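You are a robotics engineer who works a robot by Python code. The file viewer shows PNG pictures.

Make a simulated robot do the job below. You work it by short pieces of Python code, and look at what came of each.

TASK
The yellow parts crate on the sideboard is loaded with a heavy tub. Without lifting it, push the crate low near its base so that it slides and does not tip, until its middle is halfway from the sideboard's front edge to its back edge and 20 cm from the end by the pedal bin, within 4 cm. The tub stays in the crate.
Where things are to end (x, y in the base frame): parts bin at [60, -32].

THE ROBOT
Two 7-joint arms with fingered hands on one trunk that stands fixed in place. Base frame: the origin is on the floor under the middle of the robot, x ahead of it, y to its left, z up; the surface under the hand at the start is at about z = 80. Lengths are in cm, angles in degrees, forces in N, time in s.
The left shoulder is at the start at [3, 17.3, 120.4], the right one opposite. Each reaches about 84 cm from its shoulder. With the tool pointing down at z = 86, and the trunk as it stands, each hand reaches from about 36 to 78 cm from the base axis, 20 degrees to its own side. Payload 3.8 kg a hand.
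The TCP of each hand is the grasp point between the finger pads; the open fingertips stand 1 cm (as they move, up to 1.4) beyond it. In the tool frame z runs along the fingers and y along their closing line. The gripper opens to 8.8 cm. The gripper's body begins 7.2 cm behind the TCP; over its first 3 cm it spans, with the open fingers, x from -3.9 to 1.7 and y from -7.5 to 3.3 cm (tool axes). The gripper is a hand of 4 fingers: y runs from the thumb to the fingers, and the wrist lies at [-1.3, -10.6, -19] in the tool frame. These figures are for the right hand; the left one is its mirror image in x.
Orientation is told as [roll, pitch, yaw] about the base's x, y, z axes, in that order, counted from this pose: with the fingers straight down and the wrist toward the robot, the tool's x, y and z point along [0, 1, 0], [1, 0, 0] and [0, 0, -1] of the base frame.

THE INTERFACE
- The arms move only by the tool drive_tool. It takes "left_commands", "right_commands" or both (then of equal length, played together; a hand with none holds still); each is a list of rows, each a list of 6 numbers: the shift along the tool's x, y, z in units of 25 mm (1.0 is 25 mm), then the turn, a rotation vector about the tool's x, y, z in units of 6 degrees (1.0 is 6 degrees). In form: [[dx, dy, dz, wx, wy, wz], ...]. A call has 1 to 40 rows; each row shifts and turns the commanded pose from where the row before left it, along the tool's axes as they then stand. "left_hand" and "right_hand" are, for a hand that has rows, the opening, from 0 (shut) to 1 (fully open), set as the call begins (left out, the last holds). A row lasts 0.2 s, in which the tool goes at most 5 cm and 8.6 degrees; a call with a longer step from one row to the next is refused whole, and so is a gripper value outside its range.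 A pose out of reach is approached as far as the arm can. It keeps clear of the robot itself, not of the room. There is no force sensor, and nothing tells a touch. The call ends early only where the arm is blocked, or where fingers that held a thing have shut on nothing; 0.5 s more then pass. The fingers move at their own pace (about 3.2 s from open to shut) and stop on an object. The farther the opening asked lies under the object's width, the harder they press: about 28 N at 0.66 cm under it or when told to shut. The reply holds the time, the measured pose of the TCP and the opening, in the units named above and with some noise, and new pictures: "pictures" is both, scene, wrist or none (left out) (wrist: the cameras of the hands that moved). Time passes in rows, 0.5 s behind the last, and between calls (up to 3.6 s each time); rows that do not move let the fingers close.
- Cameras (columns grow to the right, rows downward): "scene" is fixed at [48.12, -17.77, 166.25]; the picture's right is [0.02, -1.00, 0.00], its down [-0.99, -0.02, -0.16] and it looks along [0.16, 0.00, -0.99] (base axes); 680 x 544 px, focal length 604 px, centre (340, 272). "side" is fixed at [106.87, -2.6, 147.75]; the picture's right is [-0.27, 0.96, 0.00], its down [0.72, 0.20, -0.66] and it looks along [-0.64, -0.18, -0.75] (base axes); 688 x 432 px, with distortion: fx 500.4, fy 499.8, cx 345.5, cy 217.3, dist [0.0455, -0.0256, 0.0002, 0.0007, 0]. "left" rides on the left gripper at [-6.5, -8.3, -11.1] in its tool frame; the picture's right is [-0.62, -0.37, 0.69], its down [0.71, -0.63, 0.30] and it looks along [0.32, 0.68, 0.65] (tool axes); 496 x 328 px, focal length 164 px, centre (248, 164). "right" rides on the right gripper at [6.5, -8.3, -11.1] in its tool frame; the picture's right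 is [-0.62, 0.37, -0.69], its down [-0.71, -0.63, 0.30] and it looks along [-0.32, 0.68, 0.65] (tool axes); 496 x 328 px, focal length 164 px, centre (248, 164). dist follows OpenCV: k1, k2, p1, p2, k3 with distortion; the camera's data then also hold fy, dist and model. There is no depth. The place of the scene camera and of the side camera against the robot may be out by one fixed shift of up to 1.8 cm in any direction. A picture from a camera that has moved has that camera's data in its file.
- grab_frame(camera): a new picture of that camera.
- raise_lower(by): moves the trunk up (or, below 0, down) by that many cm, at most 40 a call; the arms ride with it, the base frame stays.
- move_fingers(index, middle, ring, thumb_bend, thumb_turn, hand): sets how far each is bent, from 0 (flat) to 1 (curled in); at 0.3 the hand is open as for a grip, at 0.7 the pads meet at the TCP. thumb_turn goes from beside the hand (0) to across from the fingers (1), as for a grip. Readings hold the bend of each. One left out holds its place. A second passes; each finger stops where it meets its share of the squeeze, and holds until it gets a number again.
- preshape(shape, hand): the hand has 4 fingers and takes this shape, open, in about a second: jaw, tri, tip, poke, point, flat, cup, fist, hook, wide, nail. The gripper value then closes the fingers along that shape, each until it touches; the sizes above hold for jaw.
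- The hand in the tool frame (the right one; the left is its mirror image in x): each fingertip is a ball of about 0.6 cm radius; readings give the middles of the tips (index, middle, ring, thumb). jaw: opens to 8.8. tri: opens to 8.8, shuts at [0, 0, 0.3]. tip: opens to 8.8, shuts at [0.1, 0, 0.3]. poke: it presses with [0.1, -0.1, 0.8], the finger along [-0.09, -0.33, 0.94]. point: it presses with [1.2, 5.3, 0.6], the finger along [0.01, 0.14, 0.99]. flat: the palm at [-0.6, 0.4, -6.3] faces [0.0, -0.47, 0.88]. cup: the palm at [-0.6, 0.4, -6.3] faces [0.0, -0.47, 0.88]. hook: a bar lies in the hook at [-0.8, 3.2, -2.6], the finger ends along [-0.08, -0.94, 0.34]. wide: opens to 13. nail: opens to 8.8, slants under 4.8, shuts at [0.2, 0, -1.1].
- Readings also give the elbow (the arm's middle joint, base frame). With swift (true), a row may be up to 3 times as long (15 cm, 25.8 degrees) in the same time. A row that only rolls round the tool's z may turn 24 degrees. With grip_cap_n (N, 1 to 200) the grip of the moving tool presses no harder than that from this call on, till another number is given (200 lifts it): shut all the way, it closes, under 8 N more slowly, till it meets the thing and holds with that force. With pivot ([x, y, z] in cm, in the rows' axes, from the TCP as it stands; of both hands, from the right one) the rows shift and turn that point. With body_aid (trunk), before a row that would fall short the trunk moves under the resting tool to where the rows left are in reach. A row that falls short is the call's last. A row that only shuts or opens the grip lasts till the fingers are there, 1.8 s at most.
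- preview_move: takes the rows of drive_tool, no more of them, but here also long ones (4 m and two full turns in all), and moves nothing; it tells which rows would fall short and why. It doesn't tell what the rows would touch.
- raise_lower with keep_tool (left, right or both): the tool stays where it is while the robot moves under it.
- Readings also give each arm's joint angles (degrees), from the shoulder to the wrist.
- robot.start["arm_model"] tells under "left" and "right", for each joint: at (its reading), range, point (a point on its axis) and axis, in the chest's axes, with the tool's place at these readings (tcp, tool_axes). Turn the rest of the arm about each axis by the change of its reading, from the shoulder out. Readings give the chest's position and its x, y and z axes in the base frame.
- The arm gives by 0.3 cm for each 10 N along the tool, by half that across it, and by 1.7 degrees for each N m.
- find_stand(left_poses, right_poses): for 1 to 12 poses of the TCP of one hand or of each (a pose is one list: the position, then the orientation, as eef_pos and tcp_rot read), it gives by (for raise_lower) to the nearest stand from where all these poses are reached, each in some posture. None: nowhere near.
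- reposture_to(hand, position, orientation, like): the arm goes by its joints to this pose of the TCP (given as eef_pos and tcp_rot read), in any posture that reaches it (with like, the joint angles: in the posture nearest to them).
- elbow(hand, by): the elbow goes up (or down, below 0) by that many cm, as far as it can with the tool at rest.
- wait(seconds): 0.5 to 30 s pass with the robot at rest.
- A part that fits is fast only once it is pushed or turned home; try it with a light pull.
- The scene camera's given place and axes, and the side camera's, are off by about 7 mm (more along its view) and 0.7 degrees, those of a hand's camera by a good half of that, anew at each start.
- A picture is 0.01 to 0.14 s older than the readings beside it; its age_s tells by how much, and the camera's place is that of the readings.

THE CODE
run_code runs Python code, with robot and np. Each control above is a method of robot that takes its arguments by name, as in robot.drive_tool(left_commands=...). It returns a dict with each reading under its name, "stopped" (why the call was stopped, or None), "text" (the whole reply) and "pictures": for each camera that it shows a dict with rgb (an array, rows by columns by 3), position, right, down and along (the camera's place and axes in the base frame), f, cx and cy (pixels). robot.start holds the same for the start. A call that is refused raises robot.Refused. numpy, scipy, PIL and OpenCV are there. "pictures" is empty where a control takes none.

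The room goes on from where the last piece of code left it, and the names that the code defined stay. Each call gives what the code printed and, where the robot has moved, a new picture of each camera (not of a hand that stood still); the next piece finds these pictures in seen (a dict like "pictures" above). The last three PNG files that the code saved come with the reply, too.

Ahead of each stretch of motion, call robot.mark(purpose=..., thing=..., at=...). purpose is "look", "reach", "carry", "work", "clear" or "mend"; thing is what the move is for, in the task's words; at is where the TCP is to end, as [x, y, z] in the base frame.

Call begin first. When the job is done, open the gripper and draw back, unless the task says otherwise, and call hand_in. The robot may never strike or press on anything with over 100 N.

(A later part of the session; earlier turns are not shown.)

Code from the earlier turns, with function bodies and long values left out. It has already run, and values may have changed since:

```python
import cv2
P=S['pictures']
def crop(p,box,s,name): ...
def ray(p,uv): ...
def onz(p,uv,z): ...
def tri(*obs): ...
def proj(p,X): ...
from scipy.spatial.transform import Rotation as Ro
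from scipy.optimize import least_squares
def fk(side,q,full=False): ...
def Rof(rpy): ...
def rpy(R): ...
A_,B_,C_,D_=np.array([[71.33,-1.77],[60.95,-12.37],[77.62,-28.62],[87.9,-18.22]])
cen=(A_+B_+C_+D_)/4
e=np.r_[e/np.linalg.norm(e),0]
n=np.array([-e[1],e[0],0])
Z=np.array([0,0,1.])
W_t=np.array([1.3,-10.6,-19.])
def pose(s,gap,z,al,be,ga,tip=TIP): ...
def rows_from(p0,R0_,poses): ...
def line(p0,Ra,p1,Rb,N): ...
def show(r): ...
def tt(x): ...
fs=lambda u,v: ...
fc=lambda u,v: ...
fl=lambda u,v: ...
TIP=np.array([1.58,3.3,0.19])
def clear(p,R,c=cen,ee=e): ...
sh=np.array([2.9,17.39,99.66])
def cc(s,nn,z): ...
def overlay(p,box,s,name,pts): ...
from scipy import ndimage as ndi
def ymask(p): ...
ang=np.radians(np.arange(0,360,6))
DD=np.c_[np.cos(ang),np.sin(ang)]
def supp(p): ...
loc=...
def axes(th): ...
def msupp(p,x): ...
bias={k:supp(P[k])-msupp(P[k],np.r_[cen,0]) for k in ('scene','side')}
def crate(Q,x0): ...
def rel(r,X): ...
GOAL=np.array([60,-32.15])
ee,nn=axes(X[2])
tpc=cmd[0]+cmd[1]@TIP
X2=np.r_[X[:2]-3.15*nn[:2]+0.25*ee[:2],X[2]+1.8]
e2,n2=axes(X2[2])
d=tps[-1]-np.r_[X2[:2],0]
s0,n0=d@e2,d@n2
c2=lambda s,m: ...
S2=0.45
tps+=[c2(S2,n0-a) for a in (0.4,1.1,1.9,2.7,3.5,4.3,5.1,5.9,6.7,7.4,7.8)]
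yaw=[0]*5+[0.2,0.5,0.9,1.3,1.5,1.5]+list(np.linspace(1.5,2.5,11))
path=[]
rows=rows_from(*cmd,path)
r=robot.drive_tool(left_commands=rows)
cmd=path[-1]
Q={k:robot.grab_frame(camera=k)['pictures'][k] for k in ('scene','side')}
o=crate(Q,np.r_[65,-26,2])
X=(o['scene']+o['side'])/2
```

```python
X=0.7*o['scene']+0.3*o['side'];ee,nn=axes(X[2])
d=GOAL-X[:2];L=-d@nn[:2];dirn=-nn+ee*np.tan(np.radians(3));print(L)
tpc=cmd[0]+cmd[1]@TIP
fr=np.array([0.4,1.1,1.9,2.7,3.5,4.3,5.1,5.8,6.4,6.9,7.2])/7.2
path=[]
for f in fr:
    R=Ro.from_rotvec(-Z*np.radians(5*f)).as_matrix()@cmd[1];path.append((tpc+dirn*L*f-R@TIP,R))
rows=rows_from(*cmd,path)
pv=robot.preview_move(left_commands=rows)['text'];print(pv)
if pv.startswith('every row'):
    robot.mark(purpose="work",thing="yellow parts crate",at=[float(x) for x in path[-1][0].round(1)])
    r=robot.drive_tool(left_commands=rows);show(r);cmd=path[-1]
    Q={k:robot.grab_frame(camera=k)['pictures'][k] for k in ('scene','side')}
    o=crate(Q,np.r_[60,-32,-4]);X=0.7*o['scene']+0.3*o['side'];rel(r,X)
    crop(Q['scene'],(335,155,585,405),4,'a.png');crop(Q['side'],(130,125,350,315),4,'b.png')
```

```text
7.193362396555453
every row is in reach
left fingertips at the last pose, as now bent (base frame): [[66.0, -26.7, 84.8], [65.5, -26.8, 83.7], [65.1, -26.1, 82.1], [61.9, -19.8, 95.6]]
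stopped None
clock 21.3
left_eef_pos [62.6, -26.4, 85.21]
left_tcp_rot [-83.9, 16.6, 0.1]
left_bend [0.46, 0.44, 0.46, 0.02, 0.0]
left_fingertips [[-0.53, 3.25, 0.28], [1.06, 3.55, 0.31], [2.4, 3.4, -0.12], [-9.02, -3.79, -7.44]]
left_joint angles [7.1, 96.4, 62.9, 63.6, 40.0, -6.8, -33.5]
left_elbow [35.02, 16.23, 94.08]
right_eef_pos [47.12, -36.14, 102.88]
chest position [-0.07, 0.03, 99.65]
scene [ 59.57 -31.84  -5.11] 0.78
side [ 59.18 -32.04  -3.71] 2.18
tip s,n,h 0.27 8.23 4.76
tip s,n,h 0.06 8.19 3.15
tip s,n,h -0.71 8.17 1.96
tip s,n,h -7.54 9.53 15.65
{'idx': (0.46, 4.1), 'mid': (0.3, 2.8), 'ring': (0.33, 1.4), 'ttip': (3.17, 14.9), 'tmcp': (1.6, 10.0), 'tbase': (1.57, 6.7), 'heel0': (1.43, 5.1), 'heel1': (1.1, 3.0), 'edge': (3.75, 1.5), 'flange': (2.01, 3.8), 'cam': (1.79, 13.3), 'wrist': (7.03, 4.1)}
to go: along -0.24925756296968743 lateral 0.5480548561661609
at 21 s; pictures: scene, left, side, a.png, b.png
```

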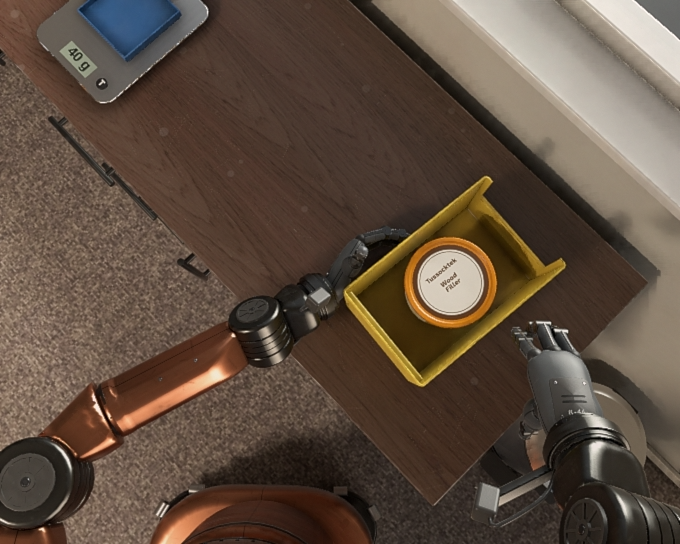

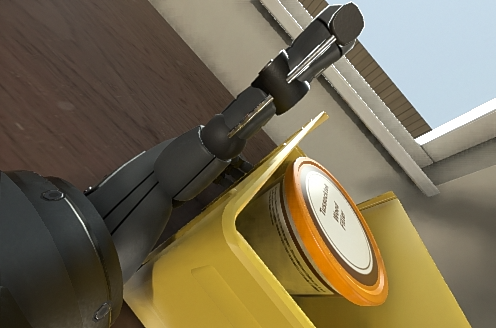

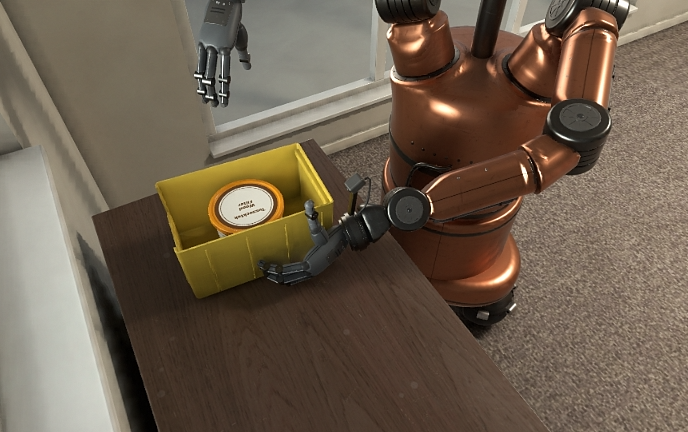

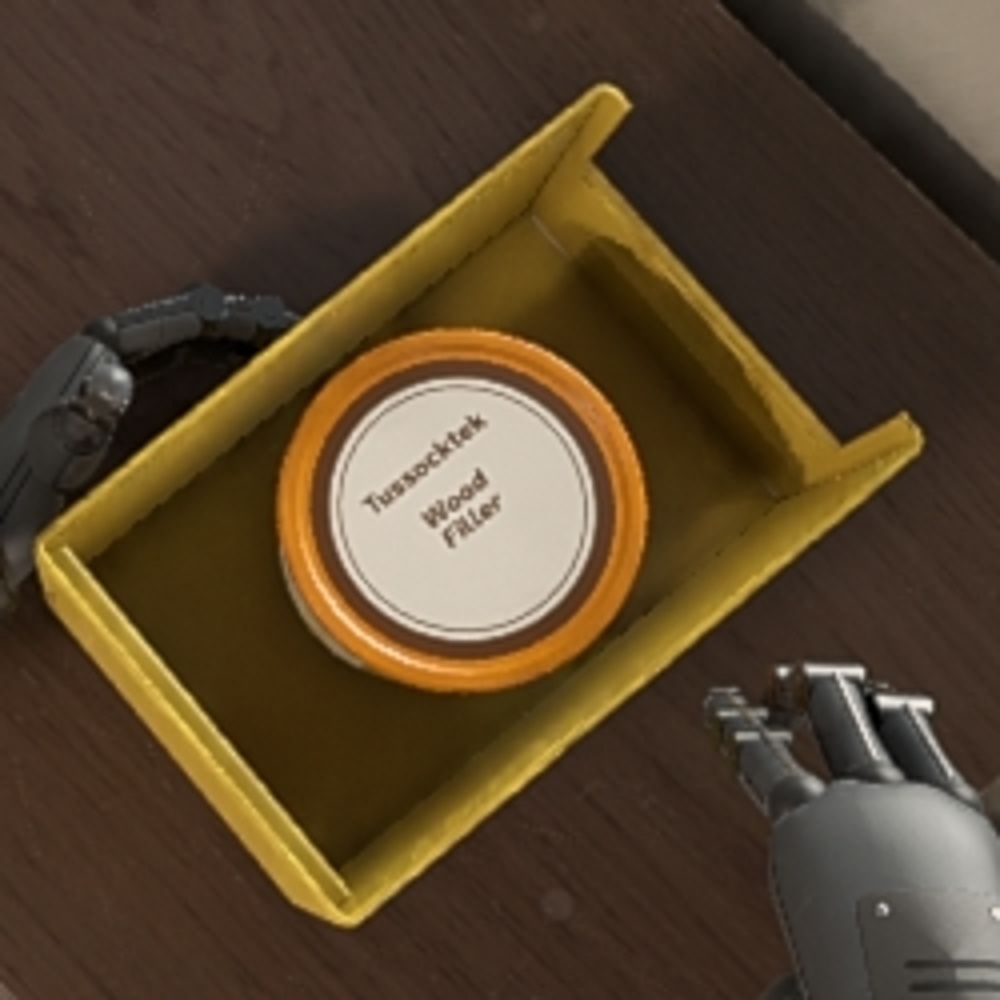

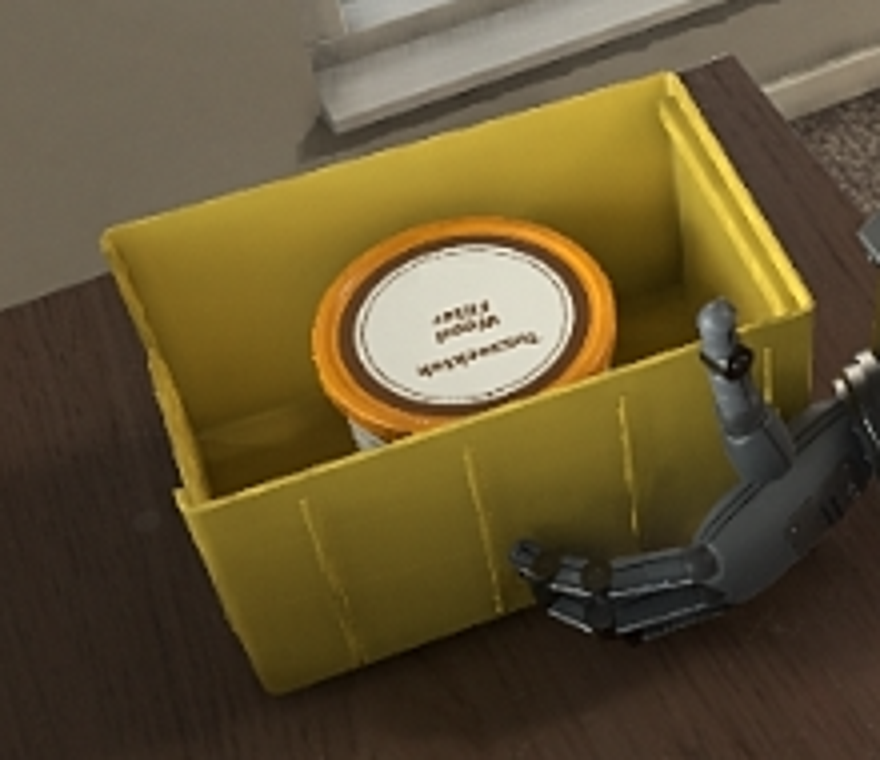

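```python
ee,nn=axes(X[2]);p0=cmd[0]
b=[p0,p0+nn*8,p0+nn*13-ee*3+Z*6,p0+nn*15-ee*8+Z*15]
ts=[0.03,0.08,0.15,0.23,0.32,0.41,0.49,0.57,0.65,0.73,0.80,0.87,0.93,0.975,1.0]
path=[((1-t)**3*b[0]+3*t*(1-t)**2*b[1]+3*t*t*(1-t)*b[2]+t**3*b[3],Ro.from_rotvec(Z*np.radians(8*t*t)).as_matrix()@cmd[1]) for t in ts]
print([round(float(np.linalg.norm(p+R@W_t-sh)),1) for p,R in path])
rows=rows_from(*cmd,path)
pv=robot.preview_move(left_commands=rows)['text'];print(pv)
if pv.startswith('every row'):
    robot.mark(purpose="clear",thing="yellow parts crate",at=[float(x) for x in path[-1][0].round(1)])
    r=robot.drive_tool(left_commands=rows[:4])
    if r['stopped'] is None:
        r=robot.drive_tool(left_commands=rows[4:],left_hand=1.0)
    show(r);cmd=path[-1]
    Q={k:robot.grab_frame(camera=k)['pictures'][k] for k in ('scene','side')}
    o=crate(Q,np.r_[60,-32,-4])
    crop(Q['scene'],(335,155,585,405),4,'a.png');crop(Q['side'],(130,125,350,315),4,'b.png')
```

```text
[57.1, 57.5, 58.0, 58.3, 58.5, 58.5, 58.4, 58.1, 57.7, 57.2, 56.6, 56.0, 55.5, 55.0, 54.8]
every row is in reach
left fingertips at the last pose, as now bent (base frame): [[72.2, -10.3, 99.6], [71.9, -10.2, 98.2], [71.4, -9.7, 96.9], [67.2, -4.1, 110.6]]
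stopped None
clock 25.1
left_eef_pos [68.92, -10.42, 100.0]
left_tcp_rot [-83.9, 16.8, 7.9]
left_bend [0.32, 0.3, 0.3, 0.11, 0.98]
left_fingertips [[-0.41, 4.68, 0.25], [0.93, 4.97, 0.31], [2.32, 5.18, 0.04], [0.04, -5.09, 0.09]]
left_joint angles [8.1, 61.1, 37.7, 71.0, 57.8, 6.8, -15.0]
left_elbow [32.58, 23.86, 111.04]
right_eef_pos [47.13, -36.12, 102.87]
chest position [0.01, 0.14, 99.33]
scene [ 59.56 -31.86  -5.23] 0.72
side [ 59.28 -31.87  -4.56] 0.58
at 25 s; pictures: scene, left, side, a.png, b.png
```

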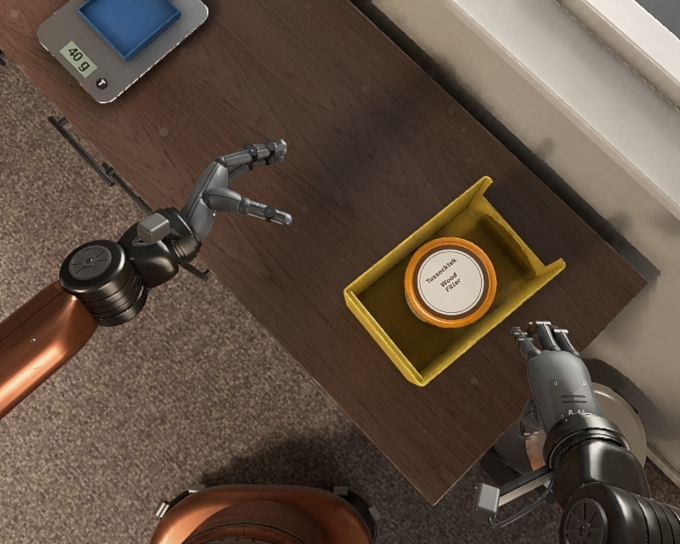

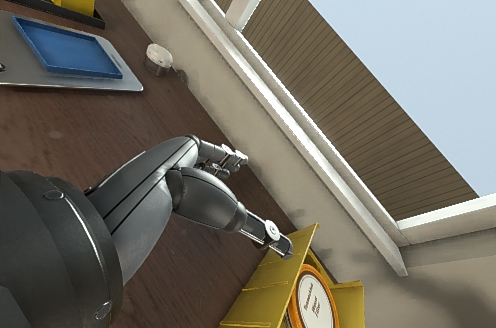

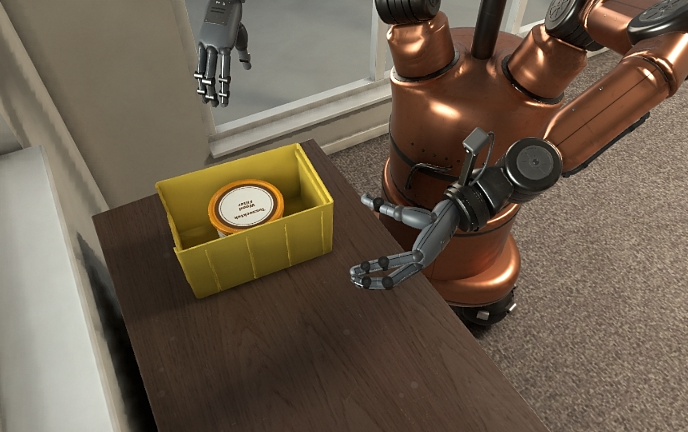

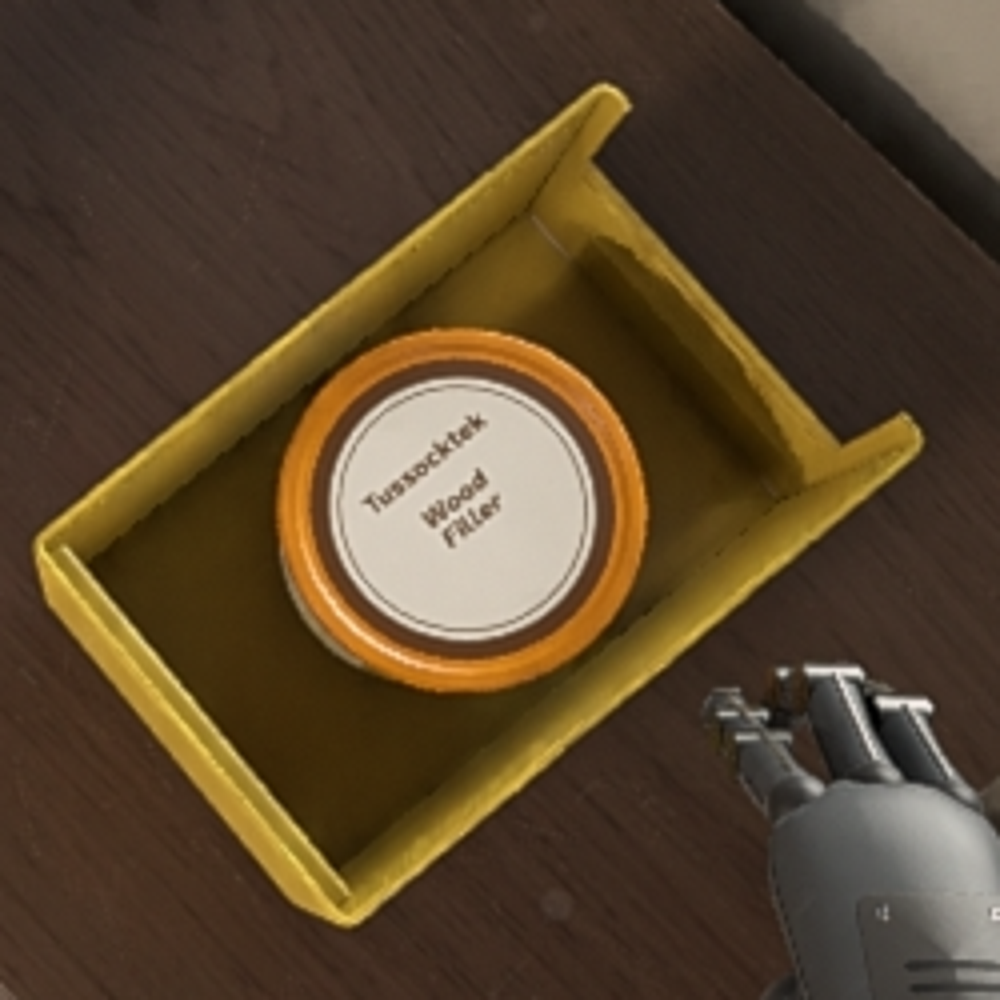

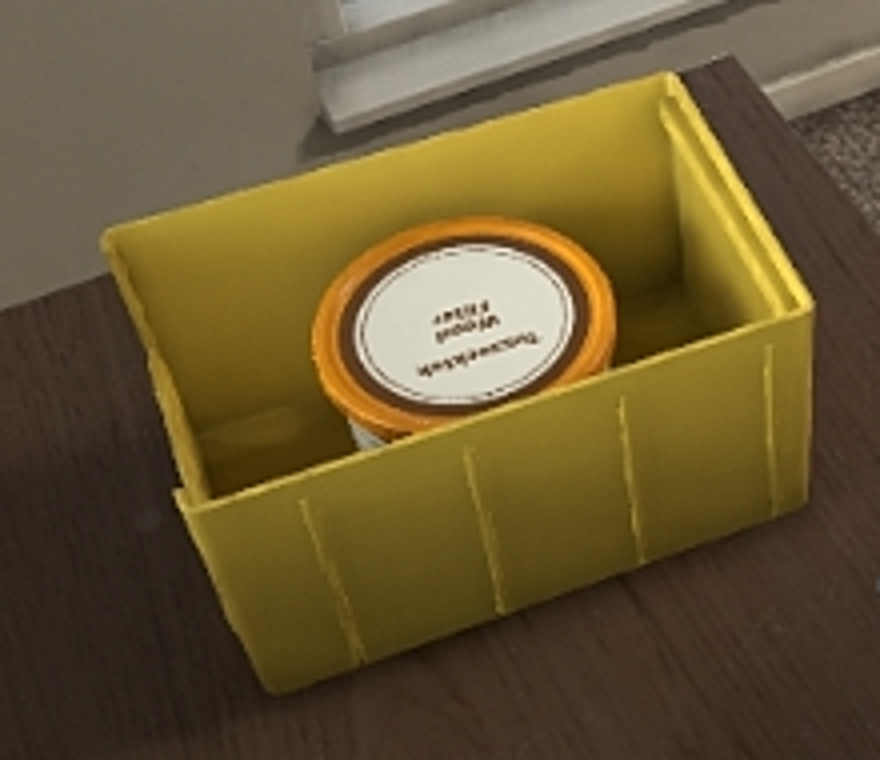

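```python
fc=lambda u,v:(Q['scene'],(335+u/4,155+v/4));fs=lambda u,v:(Q['side'],(130+u/4,125+v/4))
cs=np.array([tri(fc(*a),fs(*b))[0] for a,b in [((38,545),(812,305)),((350,922),(672,73)),((921,443),(104,237)),((606,86),(192,510))]])
print(cs);m=cs.mean(0)[:2]
f0=np.array([30.1,-30.96]);b0=np.array([61.46,-62.12]);D=np.linalg.norm(b0-f0);u=(b0-f0)/D
print('middle',m,'from front',(m-f0)@u,'of',D,'from end',(m-f0)@[-u[1],u[0]])
```

```text
[[ 57.56 -18.18  92.61]
 [ 46.38 -27.69  92.68]
 [ 61.43 -45.5   92.57]
 [ 72.62 -35.85  92.71]]
middle [ 59.4975 -31.805 ] from front 21.4491533456794 of 44.20854216098965 from end 20.121154340731305
at 25 s; pictures: none, as the robot has not moved
```

Request:
hand_in()

```text
Handed in.
```

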